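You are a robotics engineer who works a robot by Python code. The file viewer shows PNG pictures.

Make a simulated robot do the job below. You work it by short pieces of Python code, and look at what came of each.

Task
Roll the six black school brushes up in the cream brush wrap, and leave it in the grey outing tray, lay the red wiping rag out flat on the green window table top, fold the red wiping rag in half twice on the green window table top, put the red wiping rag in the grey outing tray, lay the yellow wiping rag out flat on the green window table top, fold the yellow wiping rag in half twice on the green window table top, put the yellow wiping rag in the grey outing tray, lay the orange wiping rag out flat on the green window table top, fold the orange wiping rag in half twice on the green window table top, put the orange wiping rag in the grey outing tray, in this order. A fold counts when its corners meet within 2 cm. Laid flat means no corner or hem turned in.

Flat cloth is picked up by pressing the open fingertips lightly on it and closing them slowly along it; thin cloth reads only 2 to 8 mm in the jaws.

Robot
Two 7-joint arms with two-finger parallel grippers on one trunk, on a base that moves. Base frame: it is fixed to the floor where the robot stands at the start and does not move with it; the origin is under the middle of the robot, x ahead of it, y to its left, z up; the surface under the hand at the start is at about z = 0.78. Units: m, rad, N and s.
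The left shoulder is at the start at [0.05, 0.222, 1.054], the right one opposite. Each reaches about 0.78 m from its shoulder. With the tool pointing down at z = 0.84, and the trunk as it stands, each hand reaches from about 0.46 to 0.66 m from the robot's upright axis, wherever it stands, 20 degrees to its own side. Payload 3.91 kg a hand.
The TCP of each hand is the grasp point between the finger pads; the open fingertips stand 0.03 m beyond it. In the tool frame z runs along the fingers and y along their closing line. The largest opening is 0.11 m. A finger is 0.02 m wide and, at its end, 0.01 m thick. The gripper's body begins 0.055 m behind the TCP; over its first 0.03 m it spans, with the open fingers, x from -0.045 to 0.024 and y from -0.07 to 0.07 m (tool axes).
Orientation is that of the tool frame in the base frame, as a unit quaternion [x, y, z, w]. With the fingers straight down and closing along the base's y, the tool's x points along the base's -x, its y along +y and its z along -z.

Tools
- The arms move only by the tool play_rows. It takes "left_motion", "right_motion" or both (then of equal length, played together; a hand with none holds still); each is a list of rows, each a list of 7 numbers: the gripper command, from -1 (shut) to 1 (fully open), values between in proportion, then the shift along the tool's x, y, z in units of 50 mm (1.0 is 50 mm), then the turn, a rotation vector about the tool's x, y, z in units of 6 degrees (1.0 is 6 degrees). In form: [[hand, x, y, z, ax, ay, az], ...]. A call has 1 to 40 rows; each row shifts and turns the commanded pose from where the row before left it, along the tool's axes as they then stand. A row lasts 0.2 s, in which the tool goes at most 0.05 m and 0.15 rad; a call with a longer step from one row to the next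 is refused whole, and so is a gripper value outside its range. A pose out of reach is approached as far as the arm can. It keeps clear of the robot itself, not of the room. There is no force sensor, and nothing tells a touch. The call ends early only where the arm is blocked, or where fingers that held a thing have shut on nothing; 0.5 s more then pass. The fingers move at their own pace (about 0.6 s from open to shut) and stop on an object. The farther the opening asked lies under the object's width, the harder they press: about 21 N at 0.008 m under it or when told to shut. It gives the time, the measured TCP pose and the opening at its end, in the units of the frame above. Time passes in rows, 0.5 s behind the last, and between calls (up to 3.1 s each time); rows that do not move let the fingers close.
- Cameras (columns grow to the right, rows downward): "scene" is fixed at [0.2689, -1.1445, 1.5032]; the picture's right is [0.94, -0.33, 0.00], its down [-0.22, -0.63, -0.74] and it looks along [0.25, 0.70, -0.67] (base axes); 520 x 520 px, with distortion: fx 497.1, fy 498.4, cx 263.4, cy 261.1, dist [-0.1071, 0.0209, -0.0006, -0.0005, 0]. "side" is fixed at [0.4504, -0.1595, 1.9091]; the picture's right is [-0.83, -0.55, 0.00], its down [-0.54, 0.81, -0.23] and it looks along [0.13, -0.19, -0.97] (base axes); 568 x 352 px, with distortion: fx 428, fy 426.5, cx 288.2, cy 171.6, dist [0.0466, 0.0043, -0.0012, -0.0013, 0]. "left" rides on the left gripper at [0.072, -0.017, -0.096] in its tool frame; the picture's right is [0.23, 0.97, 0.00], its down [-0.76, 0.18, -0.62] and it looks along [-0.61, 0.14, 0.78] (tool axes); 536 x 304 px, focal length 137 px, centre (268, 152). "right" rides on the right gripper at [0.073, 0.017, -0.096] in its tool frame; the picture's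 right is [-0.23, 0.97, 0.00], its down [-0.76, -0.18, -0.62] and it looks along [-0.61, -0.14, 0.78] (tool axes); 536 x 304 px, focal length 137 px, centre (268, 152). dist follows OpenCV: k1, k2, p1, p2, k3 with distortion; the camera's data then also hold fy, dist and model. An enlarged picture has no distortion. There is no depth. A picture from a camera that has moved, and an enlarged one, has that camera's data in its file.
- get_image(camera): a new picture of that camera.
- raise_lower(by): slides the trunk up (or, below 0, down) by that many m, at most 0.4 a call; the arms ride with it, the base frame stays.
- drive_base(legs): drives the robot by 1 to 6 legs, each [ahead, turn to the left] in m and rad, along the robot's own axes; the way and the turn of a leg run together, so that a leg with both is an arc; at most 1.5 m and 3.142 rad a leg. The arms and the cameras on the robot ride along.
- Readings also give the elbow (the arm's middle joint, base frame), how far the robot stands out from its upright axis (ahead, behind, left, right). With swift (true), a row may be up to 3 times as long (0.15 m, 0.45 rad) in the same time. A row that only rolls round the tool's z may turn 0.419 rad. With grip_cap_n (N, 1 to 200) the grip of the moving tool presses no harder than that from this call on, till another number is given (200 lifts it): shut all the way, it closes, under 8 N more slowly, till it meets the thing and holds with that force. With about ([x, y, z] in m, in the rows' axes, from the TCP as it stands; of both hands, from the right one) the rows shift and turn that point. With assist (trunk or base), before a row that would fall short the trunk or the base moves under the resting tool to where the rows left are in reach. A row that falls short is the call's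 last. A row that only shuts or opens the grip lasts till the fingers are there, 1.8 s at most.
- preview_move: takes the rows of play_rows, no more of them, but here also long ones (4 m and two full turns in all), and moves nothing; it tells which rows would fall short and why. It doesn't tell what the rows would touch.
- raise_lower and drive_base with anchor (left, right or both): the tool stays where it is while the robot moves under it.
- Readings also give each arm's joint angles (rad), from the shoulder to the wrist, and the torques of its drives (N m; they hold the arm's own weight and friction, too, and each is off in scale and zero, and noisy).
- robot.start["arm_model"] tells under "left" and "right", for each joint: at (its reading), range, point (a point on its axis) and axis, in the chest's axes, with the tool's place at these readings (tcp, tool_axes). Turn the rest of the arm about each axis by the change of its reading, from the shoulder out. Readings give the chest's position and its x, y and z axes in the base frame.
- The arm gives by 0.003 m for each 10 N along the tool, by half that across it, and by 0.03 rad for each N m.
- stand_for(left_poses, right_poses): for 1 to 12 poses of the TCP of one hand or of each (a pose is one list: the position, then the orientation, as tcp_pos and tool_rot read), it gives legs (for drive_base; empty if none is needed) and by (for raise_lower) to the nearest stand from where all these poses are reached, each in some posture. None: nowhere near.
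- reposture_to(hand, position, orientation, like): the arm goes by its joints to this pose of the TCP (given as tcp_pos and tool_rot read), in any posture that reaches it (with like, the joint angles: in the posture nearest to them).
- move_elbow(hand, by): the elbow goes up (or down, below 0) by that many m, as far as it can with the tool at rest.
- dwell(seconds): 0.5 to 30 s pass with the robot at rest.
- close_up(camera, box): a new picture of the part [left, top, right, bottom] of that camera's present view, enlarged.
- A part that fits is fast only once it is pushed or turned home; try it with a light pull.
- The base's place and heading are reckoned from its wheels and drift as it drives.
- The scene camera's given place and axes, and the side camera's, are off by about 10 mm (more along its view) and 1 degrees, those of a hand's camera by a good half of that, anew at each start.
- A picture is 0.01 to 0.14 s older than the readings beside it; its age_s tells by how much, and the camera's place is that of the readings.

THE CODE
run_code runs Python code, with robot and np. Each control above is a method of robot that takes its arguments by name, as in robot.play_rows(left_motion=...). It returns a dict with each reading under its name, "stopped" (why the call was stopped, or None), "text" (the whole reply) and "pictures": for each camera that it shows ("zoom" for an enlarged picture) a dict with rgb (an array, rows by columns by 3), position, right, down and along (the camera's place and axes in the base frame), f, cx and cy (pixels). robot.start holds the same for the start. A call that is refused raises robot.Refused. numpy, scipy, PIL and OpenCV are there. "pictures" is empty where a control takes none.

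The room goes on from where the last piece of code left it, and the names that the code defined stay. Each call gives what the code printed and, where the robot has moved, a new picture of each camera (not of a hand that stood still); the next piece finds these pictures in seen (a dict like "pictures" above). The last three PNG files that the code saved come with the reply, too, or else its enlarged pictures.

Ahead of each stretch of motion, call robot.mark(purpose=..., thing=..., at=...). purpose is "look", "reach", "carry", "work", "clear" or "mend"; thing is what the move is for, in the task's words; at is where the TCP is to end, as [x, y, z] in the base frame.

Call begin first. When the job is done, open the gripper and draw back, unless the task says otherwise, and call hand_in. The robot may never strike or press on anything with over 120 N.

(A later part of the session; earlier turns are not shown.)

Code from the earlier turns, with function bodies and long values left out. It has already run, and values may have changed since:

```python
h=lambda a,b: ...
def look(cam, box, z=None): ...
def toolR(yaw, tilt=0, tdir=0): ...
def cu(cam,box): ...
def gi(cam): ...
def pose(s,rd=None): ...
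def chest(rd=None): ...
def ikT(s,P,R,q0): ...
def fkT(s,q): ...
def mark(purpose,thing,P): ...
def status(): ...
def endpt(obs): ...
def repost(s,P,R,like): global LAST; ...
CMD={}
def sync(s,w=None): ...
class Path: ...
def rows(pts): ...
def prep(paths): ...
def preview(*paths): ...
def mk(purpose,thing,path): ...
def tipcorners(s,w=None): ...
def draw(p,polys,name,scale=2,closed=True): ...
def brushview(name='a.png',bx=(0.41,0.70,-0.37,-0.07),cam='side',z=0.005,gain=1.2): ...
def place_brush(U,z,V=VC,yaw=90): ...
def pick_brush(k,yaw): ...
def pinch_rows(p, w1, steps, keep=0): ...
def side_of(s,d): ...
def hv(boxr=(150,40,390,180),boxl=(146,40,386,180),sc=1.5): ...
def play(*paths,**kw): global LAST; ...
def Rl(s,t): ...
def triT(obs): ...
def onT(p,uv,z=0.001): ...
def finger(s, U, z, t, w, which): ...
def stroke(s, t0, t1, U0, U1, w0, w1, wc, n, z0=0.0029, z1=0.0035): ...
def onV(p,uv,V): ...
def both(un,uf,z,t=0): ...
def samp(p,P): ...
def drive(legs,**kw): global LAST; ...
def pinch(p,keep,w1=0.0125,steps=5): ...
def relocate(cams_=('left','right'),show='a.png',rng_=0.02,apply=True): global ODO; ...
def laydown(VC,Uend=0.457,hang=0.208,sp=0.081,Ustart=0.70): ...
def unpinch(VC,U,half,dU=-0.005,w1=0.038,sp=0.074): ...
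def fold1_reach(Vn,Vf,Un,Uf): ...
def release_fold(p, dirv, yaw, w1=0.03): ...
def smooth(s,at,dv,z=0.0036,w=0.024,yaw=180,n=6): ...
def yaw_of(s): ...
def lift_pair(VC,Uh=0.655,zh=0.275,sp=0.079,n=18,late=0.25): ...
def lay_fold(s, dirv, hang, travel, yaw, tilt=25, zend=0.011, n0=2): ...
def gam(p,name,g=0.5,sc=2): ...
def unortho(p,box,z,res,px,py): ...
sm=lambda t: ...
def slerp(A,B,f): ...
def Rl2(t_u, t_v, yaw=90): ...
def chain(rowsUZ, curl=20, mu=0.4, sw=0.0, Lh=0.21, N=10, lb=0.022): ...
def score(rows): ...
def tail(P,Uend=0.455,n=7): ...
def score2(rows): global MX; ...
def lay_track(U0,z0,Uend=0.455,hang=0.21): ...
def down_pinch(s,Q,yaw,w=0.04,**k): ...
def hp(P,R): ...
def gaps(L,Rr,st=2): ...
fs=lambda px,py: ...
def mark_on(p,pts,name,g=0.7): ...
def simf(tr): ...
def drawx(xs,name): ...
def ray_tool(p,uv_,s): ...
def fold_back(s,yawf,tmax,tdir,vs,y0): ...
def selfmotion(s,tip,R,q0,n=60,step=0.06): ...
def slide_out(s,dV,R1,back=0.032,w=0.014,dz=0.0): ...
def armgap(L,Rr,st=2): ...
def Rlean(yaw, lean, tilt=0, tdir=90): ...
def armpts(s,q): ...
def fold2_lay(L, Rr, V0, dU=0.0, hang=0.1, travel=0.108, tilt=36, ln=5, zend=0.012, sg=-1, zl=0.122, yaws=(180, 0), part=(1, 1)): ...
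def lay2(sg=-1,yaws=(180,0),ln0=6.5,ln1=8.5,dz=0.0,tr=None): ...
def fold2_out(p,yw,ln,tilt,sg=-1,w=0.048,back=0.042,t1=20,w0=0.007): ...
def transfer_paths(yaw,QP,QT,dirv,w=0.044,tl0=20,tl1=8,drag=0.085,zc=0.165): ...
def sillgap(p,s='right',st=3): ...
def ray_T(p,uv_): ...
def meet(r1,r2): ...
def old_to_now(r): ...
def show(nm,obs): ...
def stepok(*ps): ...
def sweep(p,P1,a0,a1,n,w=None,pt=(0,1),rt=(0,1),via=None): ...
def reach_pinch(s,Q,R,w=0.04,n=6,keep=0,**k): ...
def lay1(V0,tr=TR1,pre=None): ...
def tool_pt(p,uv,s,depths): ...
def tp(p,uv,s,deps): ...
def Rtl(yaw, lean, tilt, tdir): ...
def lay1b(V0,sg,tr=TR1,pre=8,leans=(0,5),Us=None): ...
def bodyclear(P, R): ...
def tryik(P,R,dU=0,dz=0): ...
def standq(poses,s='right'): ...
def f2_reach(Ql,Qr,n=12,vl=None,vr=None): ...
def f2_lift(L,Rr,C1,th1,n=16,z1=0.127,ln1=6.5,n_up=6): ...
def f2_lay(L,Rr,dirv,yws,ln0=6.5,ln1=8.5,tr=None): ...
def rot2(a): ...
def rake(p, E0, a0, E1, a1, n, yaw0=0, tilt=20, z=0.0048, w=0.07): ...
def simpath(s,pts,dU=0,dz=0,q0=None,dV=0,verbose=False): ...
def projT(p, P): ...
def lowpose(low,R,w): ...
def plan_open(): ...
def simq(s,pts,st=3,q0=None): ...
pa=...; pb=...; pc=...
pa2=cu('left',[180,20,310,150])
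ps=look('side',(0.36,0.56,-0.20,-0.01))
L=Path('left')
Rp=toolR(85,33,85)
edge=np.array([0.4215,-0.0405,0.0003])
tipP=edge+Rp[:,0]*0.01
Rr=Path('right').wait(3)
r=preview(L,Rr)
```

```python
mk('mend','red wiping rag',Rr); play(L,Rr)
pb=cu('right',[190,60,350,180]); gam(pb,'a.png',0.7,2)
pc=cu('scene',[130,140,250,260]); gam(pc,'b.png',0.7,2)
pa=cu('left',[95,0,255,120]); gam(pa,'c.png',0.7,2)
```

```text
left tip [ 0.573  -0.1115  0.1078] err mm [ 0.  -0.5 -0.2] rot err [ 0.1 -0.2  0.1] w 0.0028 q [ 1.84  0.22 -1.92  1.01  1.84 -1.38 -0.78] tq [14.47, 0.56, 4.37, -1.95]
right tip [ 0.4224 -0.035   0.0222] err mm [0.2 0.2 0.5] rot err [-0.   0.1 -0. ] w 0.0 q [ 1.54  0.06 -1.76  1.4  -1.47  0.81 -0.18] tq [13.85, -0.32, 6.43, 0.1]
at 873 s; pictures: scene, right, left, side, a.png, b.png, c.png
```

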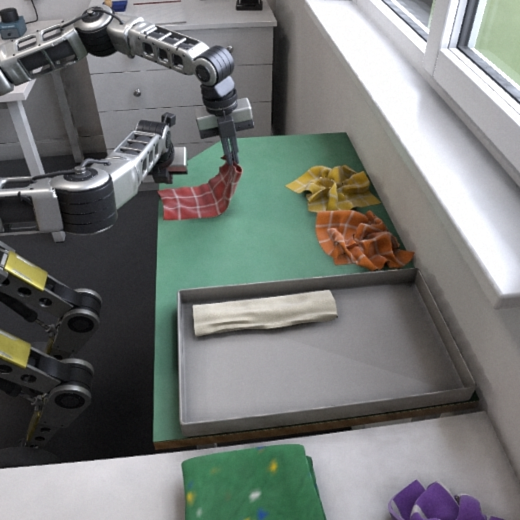

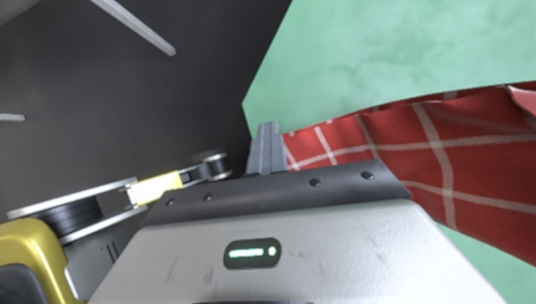

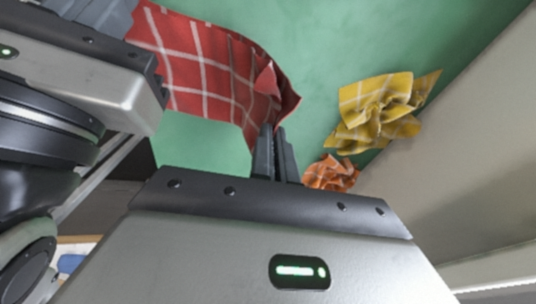

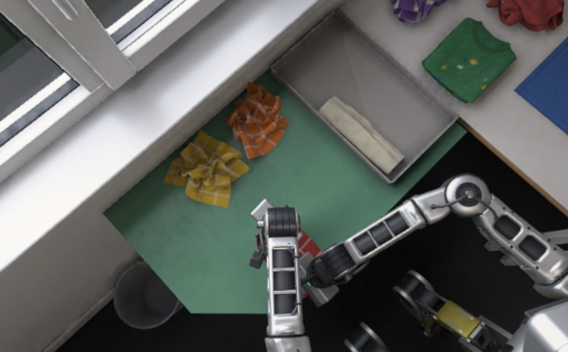

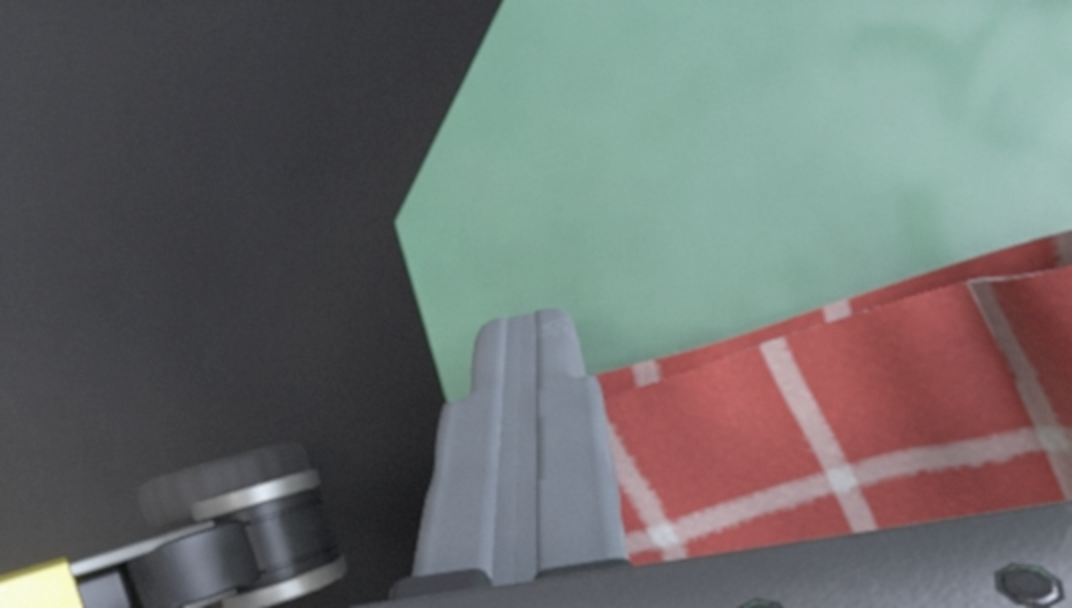

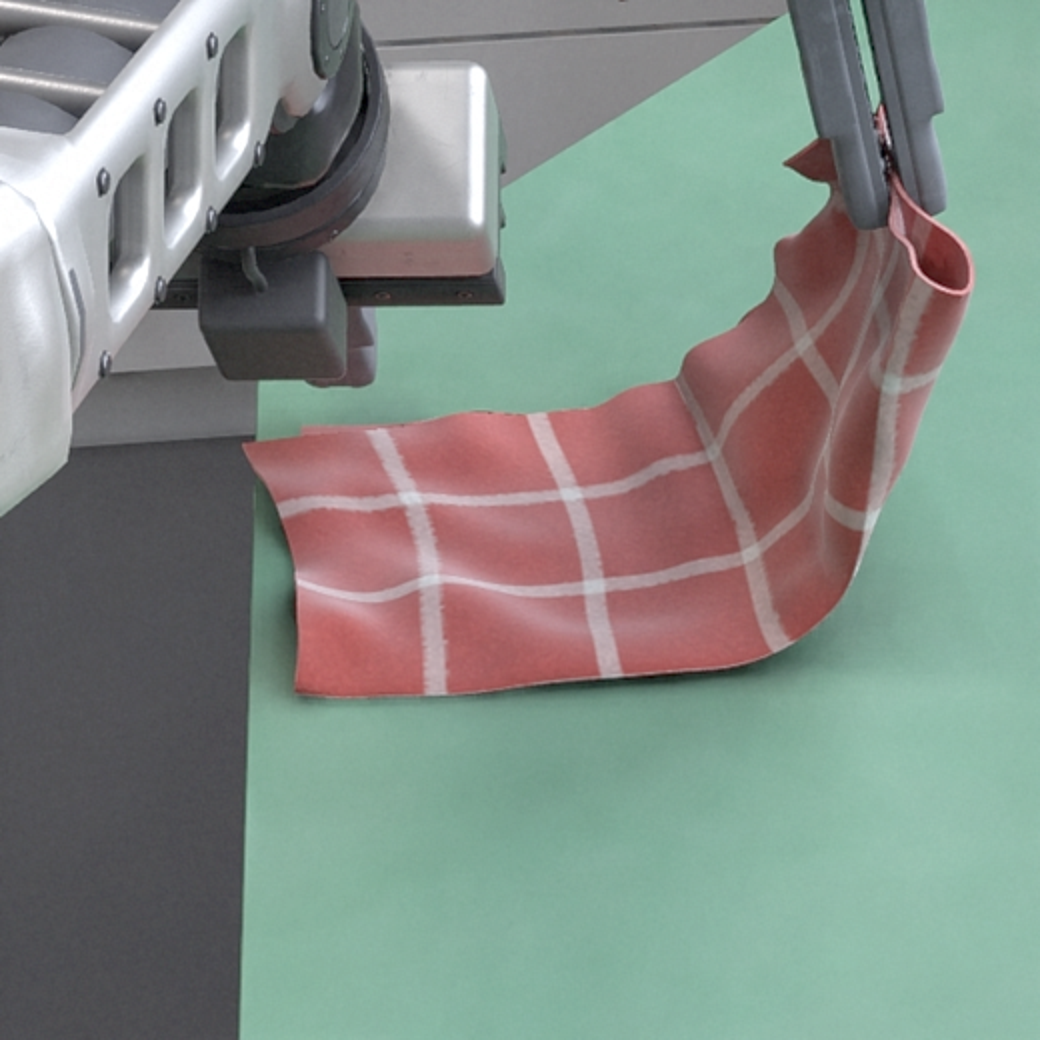

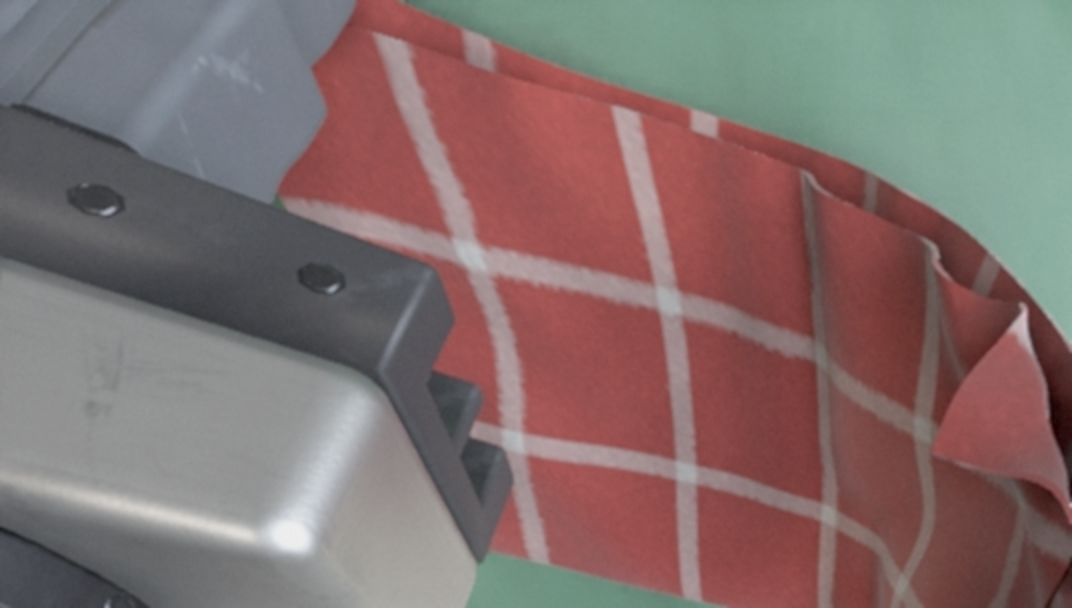

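```python
for uv in [(598,376),(645,362),(835,303)]: print('c1 hem',onT(pb,h(*uv),0.001))
for uv in [(605,393),(650,383),(773,341)]: print('c2 hem',onT(pb,h(*uv),0.005))
P,R,w=CMD['right']
for sy in (1,-1):
    Q=P+R[:,0]*0.01+R[:,1]*sy*0.008; print(np.round(projT(pb,Q)*2))
print('s1 c1',triT([(pb,h(645,362)),(pa,h(478,33))]),'s1 c2',triT([(pa,h(392,36)),(pc,h(378,430))]))
```

```text
c1 hem [ 0.4334 -0.0422  0.001 ]
c1 hem [ 0.4451 -0.042   0.001 ]
c1 hem [ 0.4903 -0.0409  0.001 ]
c2 hem [ 0.434  -0.0466  0.005 ]
c2 hem [ 0.4448 -0.0472  0.005 ]
c2 hem [ 0.474  -0.0455  0.005 ]
[565. 308.]
[490. 323.]
s1 c1 (array([ 0.4449, -0.0417,  0.0048]), array([0.0004, 0.0004])) s1 c2 (array([ 0.4303, -0.0471,  0.0053]), array([0.0013, 0.0013]))
at 873 s; pictures: none, as the robot has not moved
```

```python
edge=np.array([0.4175,-0.0422,-0.0005]); tipP=edge+Rp[:,0]*0.01
Rr=Path('right').to(tipP,Rp,0.0,n=4).wait(8)
L=Path('left').wait(5).to(np.array([0.598,-0.110,0.104]),toolR(93,14,3),0.0,n=7)
r=preview(L,Rr); print(armgap(L,Rr,3))
if 'every row' in r['text']:
    mk('mend','red wiping rag',L); play(L,Rr)
    pb=cu('right',[190,60,350,180]); gam(pb,'a.png',0.7,2)
    pc=cu('scene',[130,140,250,260]); gam(pc,'b.png',0.7,2)
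    pa=cu('left',[75,0,275,140]); gam(pa,'c.png',0.7,2)
```

```text
12 rows: every row is in reach
(0, 36, (0.21)) (3, 41, (0.21)) (6, 43, (0.21)) (9, 49, (0.2)) (12, 53, (0.17))
[ 1.83  0.21 -1.94  0.99  1.78 -1.28 -0.78] [ 1.51  0.05 -1.78  1.4  -1.5   0.78 -0.17]
(array([ 1.8309,  0.2081, -1.9383,  0.9944,  1.7816, -1.2833, -0.7784]), array([ 1.5146,  0.052 , -1.7809,  1.396 , -1.4971,  0.7811, -0.1668]))
left tip [ 0.5981 -0.1103  0.1035] err mm [ 0.1 -0.3 -0.5] rot err [0.  0.2 0.1] w 0.0028 q [ 1.82  0.21 -1.93  0.99  1.77 -1.29 -0.78] tq [14.82, 0.88, 4.92, -1.72]
right tip [ 0.4189 -0.0331  0.008 ] err mm [0.6 0.7 3. ] rot err [ 0.4 -0.1 -0.1] w 0.0 q [ 1.52  0.05 -1.78  1.4  -1.5   0.78 -0.16] tq [11.63, -0.08, 4.55, 0.43]
at 876 s; pictures: scene, right, left, side, a.png, b.png, c.png
```

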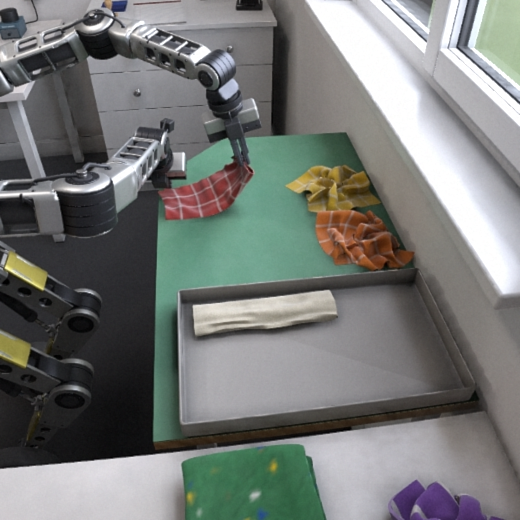

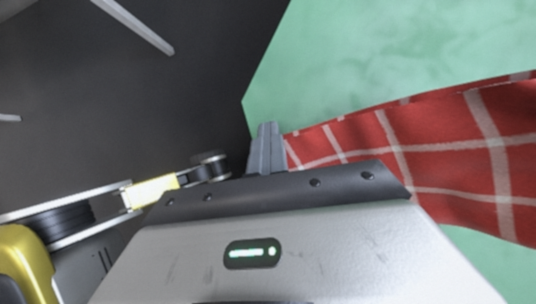

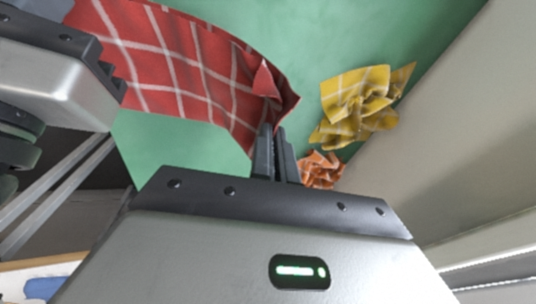

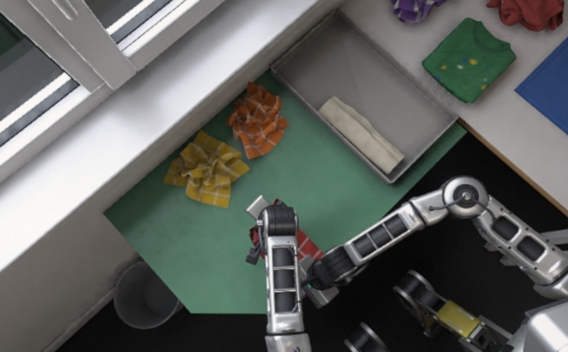

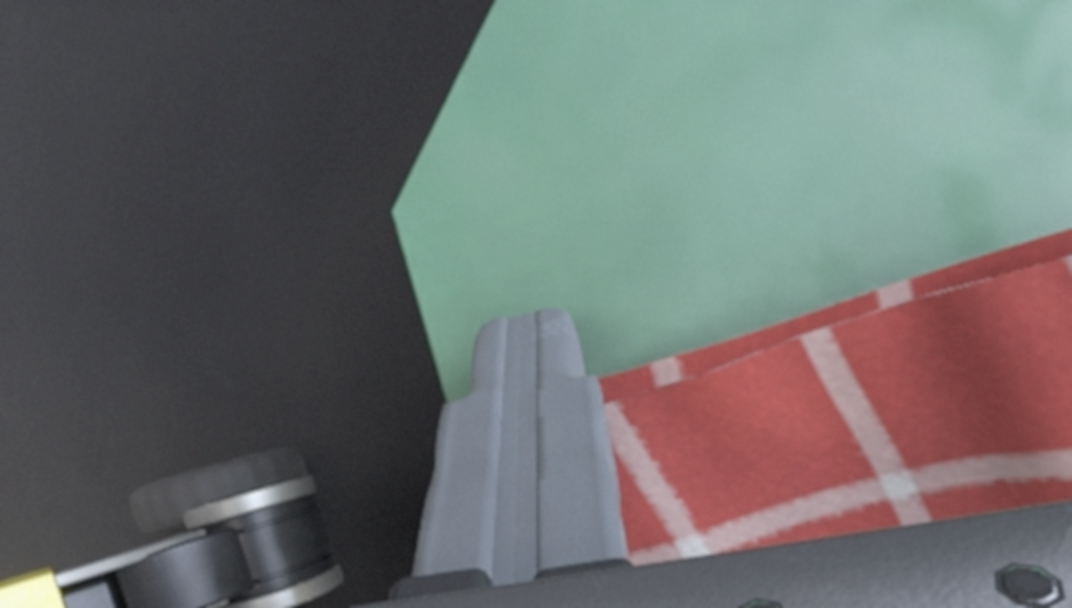

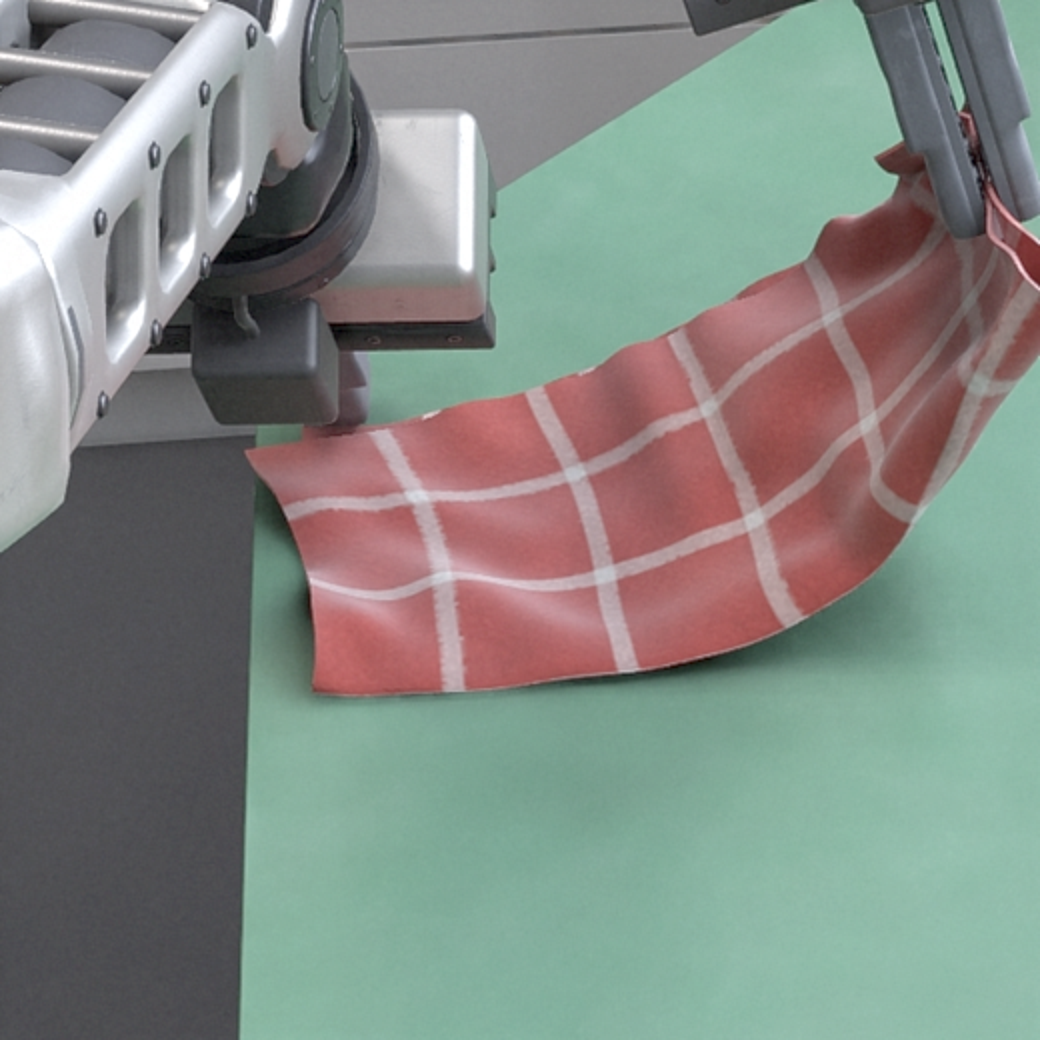

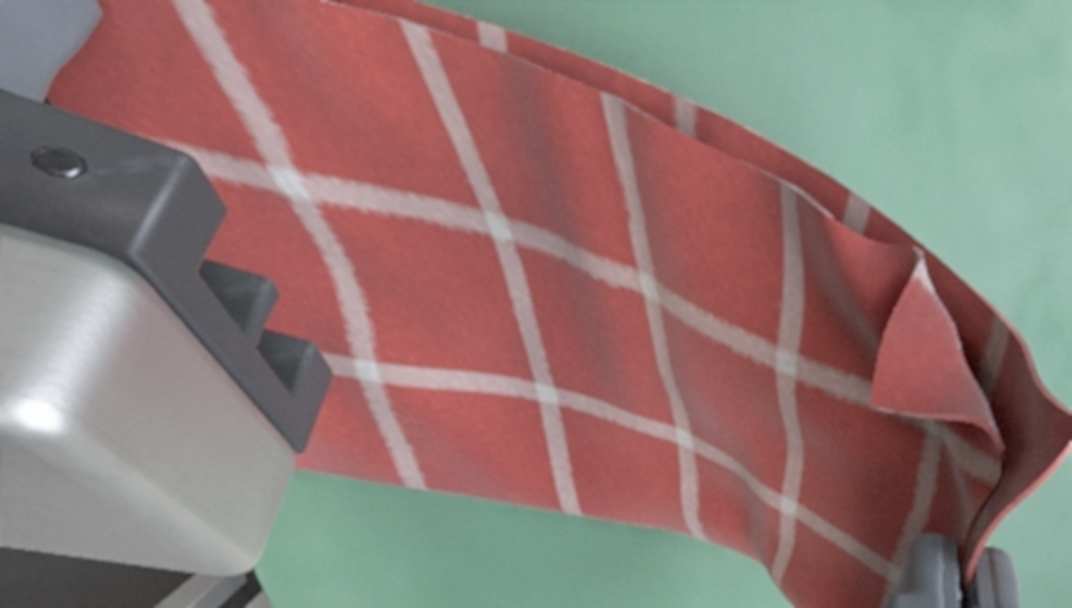

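```python
sync('left',0.0)
R1=toolR(93,14,3)
L=Path('left').to(np.array([0.628,-0.108,0.045]),R1,0.0,n=6,via=[np.array([0.62,-0.109,0.08])])
L.add(np.array([0.632,-0.108,0.044]),R1,0.014).add(np.array([0.637,-0.108,0.046]),R1,0.028)
L.to(np.array([0.635,-0.10,0.085]),toolR(93,20,3),0.028,n=4)
r=preview(L)
if 'every row' in r['text']:
    mk('mend','red wiping rag',L); play(L)
    pc=cu('scene',[140,140,280,280]); gam(pc,'b.png',0.7,2)
    pa=cu('left',[165,30,365,170]); gam(pa,'c.png',0.7,2)
    ps=look('side',(0.50,0.70,-0.20,-0.01)); gam(ps,'a.png',0.7,2)
```

```text
12 rows: every row is in reach
left tip [ 0.6349 -0.0996  0.0854] err mm [-0.1  0.4  0.4] rot err [-0.1 -0.3 -0.1] w 0.0285 q [ 1.78  0.19 -1.96  0.91  1.71 -1.16 -0.81] tq [14.99, -0.13, 4.0, -2.18]
at 879 s; pictures: scene, left, side, b.png, c.png, a.png
```

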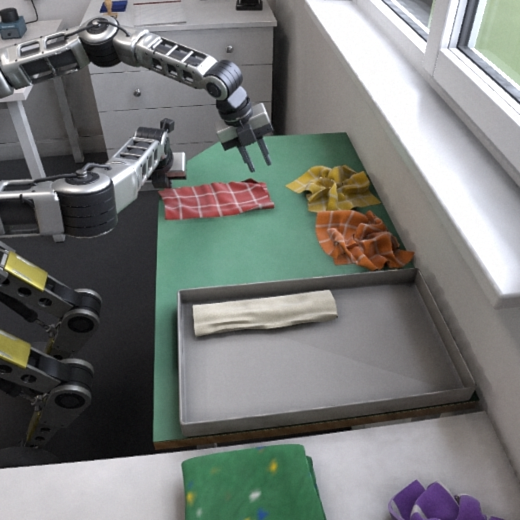

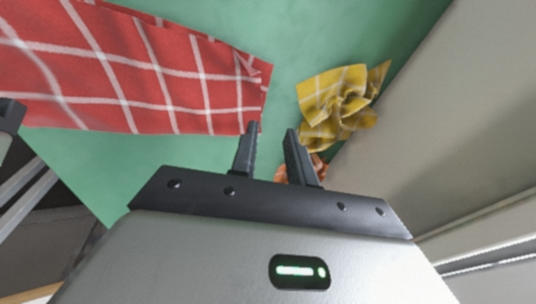

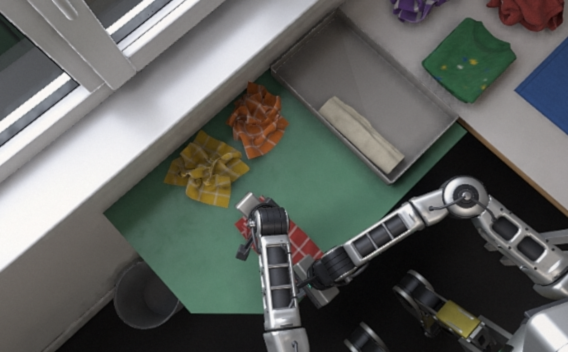

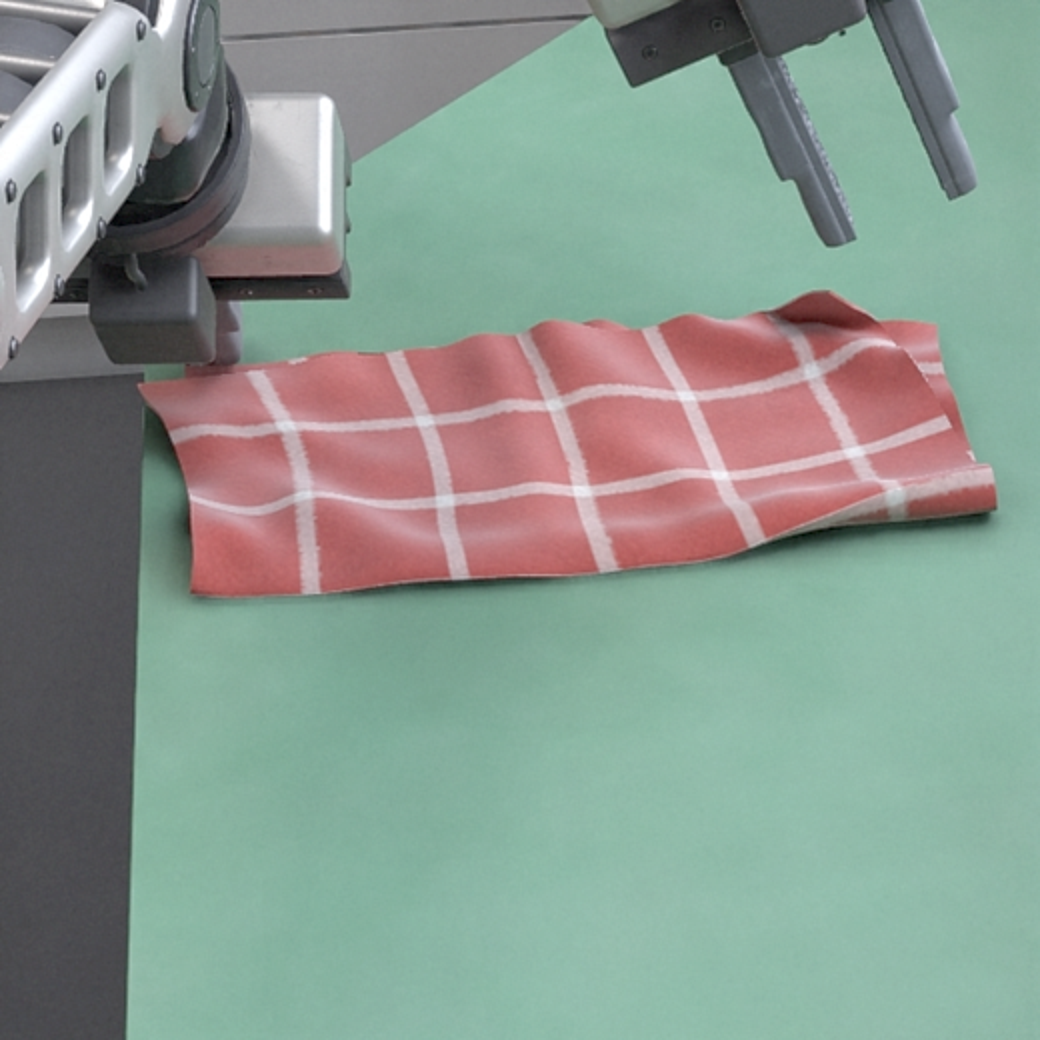

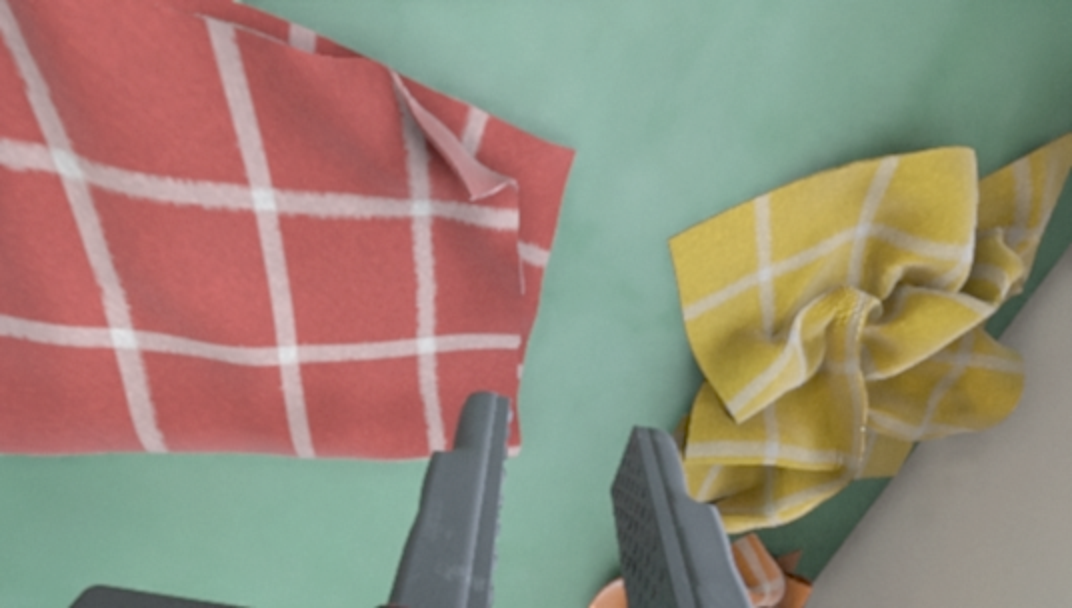

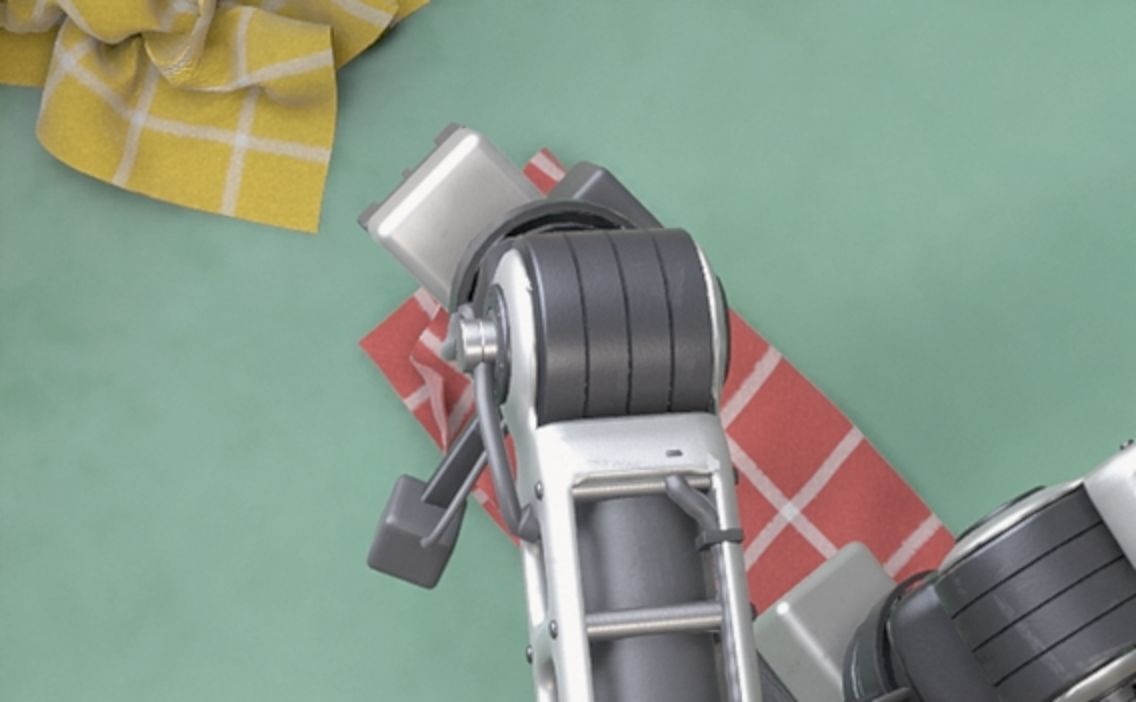

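```python
print('c3 tip',triT([(pa,h(470,198)),(pc,h(830,292))]))
print('root open',triT([(pa,h(395,72)),(pc,h(770,313))]))
print('root end',triT([(pa,h(518,183)),(pc,h(880,322))]))
print('c4',triT([(pa,h(574,150)),(pc,h(936,324))]))
print('top s4',triT([(pa,h(220,20)),(pc,h(652,328))]), 'bot s4',onT(pa,h(303,28),0.002),'bot s5',onT(pa,h(478,108),0.002))
print('cross s5',triT([(pa,h(421,207)),(pc,h(815,370))]))
print('mu',onT(pc,h(996,500),0.005))
print('c2',onT(pc,h(138,384),0.005),'c1',onT(pc,h(186,366),0.001),'ml',onT(pc,h(190,594),0.003))
```

```text
c3 tip (array([ 0.6181, -0.0606,  0.0279]), array([0.0015, 0.0015]))
root open (array([ 0.5997, -0.0406,  0.0076]), array([0.0019, 0.0019]))
root end (array([ 0.6353, -0.0566,  0.0122]), array([0.001, 0.001]))
c4 (array([ 0.6548, -0.0455,  0.0018]), array([0.0015, 0.0015]))
top s4 (array([ 0.5608, -0.0418,  0.0062]), array([0.0017, 0.0017])) bot s4 [ 0.5765 -0.0383  0.002 ] bot s5 [ 0.6218 -0.0429  0.002 ]
cross s5 (array([ 0.6115, -0.0704,  0.0048]), array([0.0018, 0.0018]))
mu [ 0.6616 -0.1453  0.005 ]
c2 [ 0.3959 -0.0518  0.005 ] c1 [ 0.4105 -0.0379  0.001 ] ml [ 0.4137 -0.1596  0.003 ]
at 879 s; pictures: none, as the robot has not moved
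```

```python
Rs=toolR(93,18,3)
def edge2tip(E,R):  # contact edge = lowest outer edge of shut fingers along closing axis
    y=R[:,1]*(1 if R[2,1]<0 else -1)
    return np.array(E)-y*0.01
L=Path('left').to(edge2tip([0.590,-0.078,0.012],Rs),Rs,0.0,n=7,via=[np.array([0.60,-0.085,0.05])])
L.to(edge2tip([0.618,-0.051,0.0075],Rs),Rs,0.0,n=6,via=[edge2tip([0.606,-0.060,0.011],Rs)])
L.to(edge2tip([0.620,-0.050,0.0038],Rs),Rs,0.0,n=2)
n1=len(L.pts)
L.to(edge2tip([0.637,-0.048,0.0038],Rs),Rs,0.0,n=5)
Rr=Path('right').wait(len(L.pts)-1)
r=preview(L); print(armgap(L,Rr,4))
if 'every row' in r['text']:
    mk('mend','red wiping rag',L); play(L)
    pc=cu('scene',[140,140,280,280]); gam(pc,'b.png',0.7,2)
    pa=cu('left',[105,40,335,190]); gam(pa,'c.png',0.7,2)
    pb=cu('right',[240,40,440,180]); gam(pb,'a.png',0.7,2)
```

```text
20 rows: every row is in reach
(0, 68, (0.17)) (4, 38, (0.13)) (8, 27, (0.21)) (12, 30, (0.21)) (16, 30, (0.2)) (20, 30, (0.21))
[ 1.62  0.22 -1.98  0.77  1.71 -1.06 -0.96] [ 1.52  0.05 -1.78  1.39 -1.5   0.78 -0.17]
(array([ 1.6182,  0.2238, -1.9823,  0.7734,  1.7147, -1.0649, -0.9628]), array([ 1.5154,  0.0518, -1.7797,  1.3949, -1.4951,  0.7828, -0.1681]))
left tip [ 0.6474 -0.047   0.0066] err mm [ 0.9  0.5 -0.3] rot err [-0.  -0.1 -0. ] w 0.0 q [ 1.61  0.22 -1.97  0.77  1.7  -1.07 -0.97] tq [15.44, 0.16, 3.28, -1.2]
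at 884 s; pictures: scene, left, side, b.png, c.png, a.png
```

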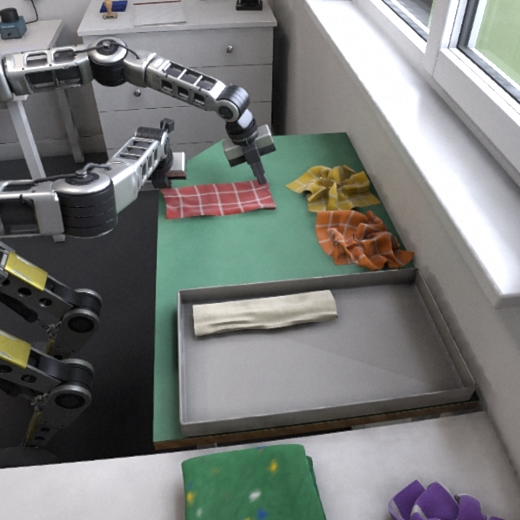

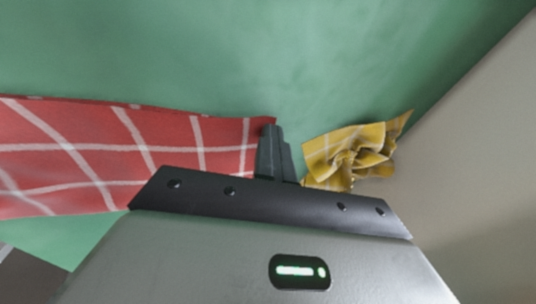

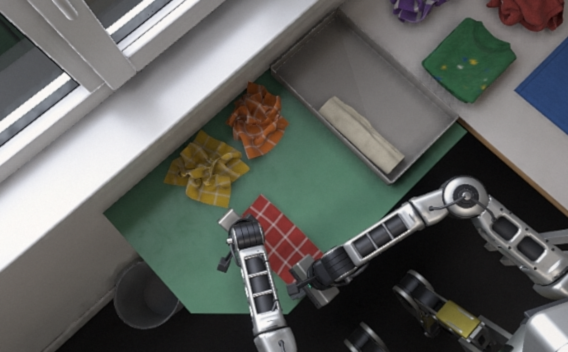

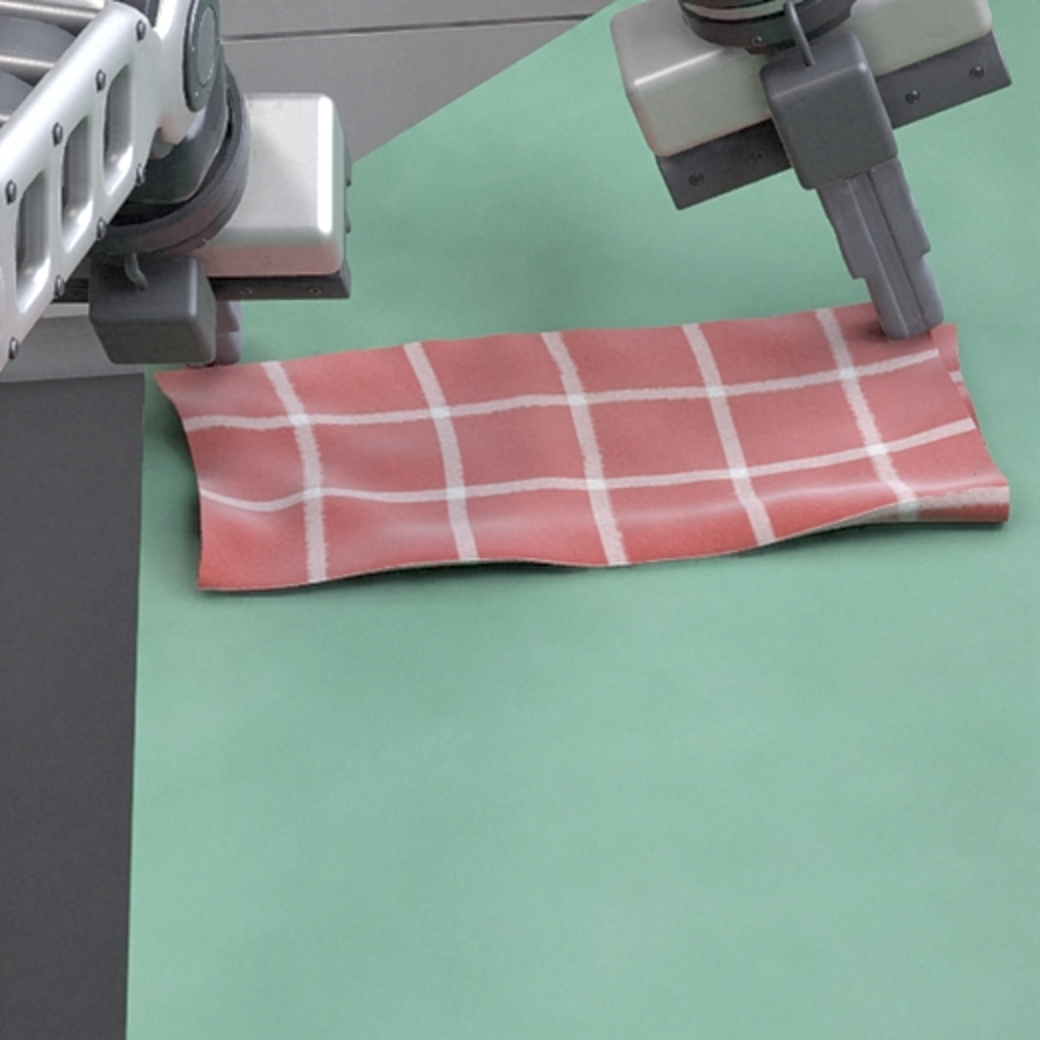

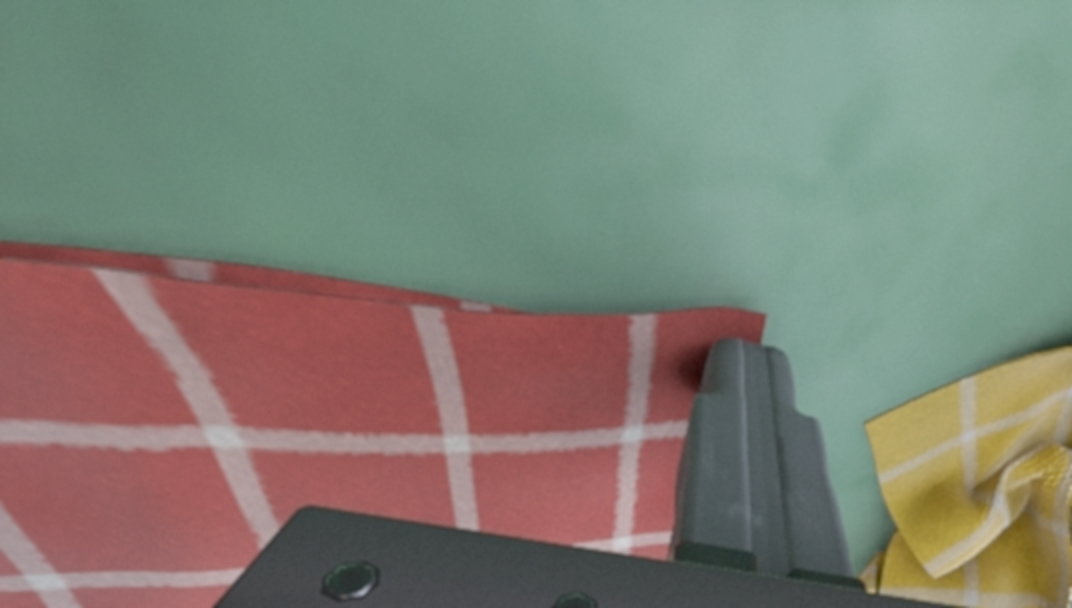

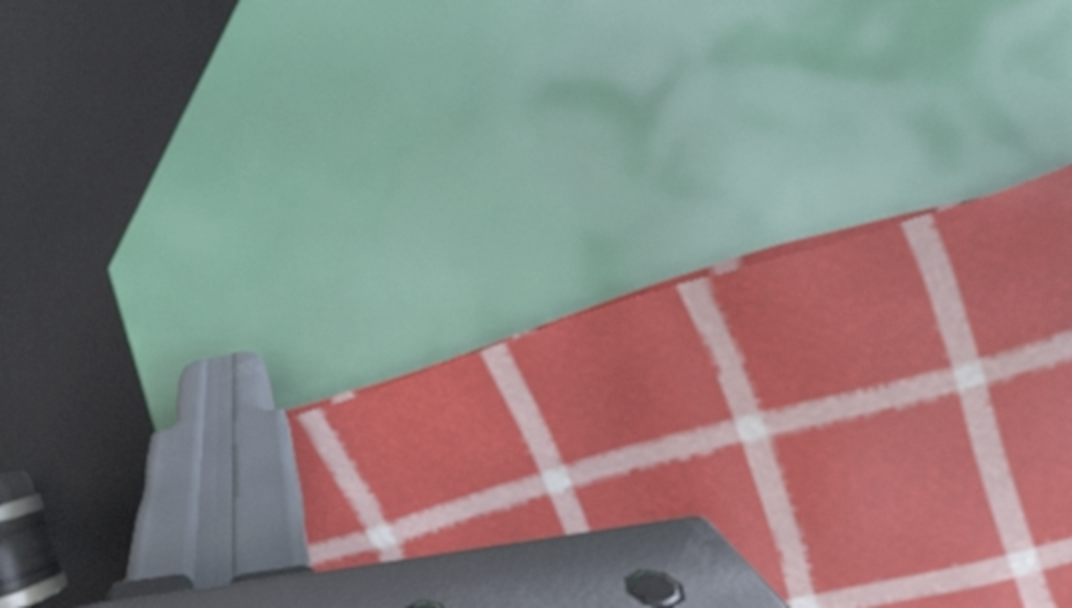

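```python
L=Path('left').to(edge2tip([0.647,-0.048,0.0035],Rs),toolR(93,20,3),0.0,n=4)
r=preview(L)
if 'every row' in r['text']:
    mk('mend','red wiping rag',L); play(L)
    pc=cu('scene',[140,140,280,280]); gam(pc,'b.png',0.7,2)
    pa=cu('left',[105,40,335,190]); gam(pa,'c.png',0.7,2)
    pb=cu('right',[240,40,440,180]); gam(pb,'a.png',0.7,2)
```

```text
4 rows: every row is in reach
left tip [ 0.657  -0.0476  0.0066] err mm [ 0.5 -0.1  0.1] rot err [-0.1 -0.2 -0.1] w 0.0 q [ 1.6   0.21 -1.96  0.74  1.68 -1.04 -0.97] tq [15.14, 0.91, 3.22, -1.38]
at 885 s; pictures: scene, left, side, b.png, c.png, a.png
```

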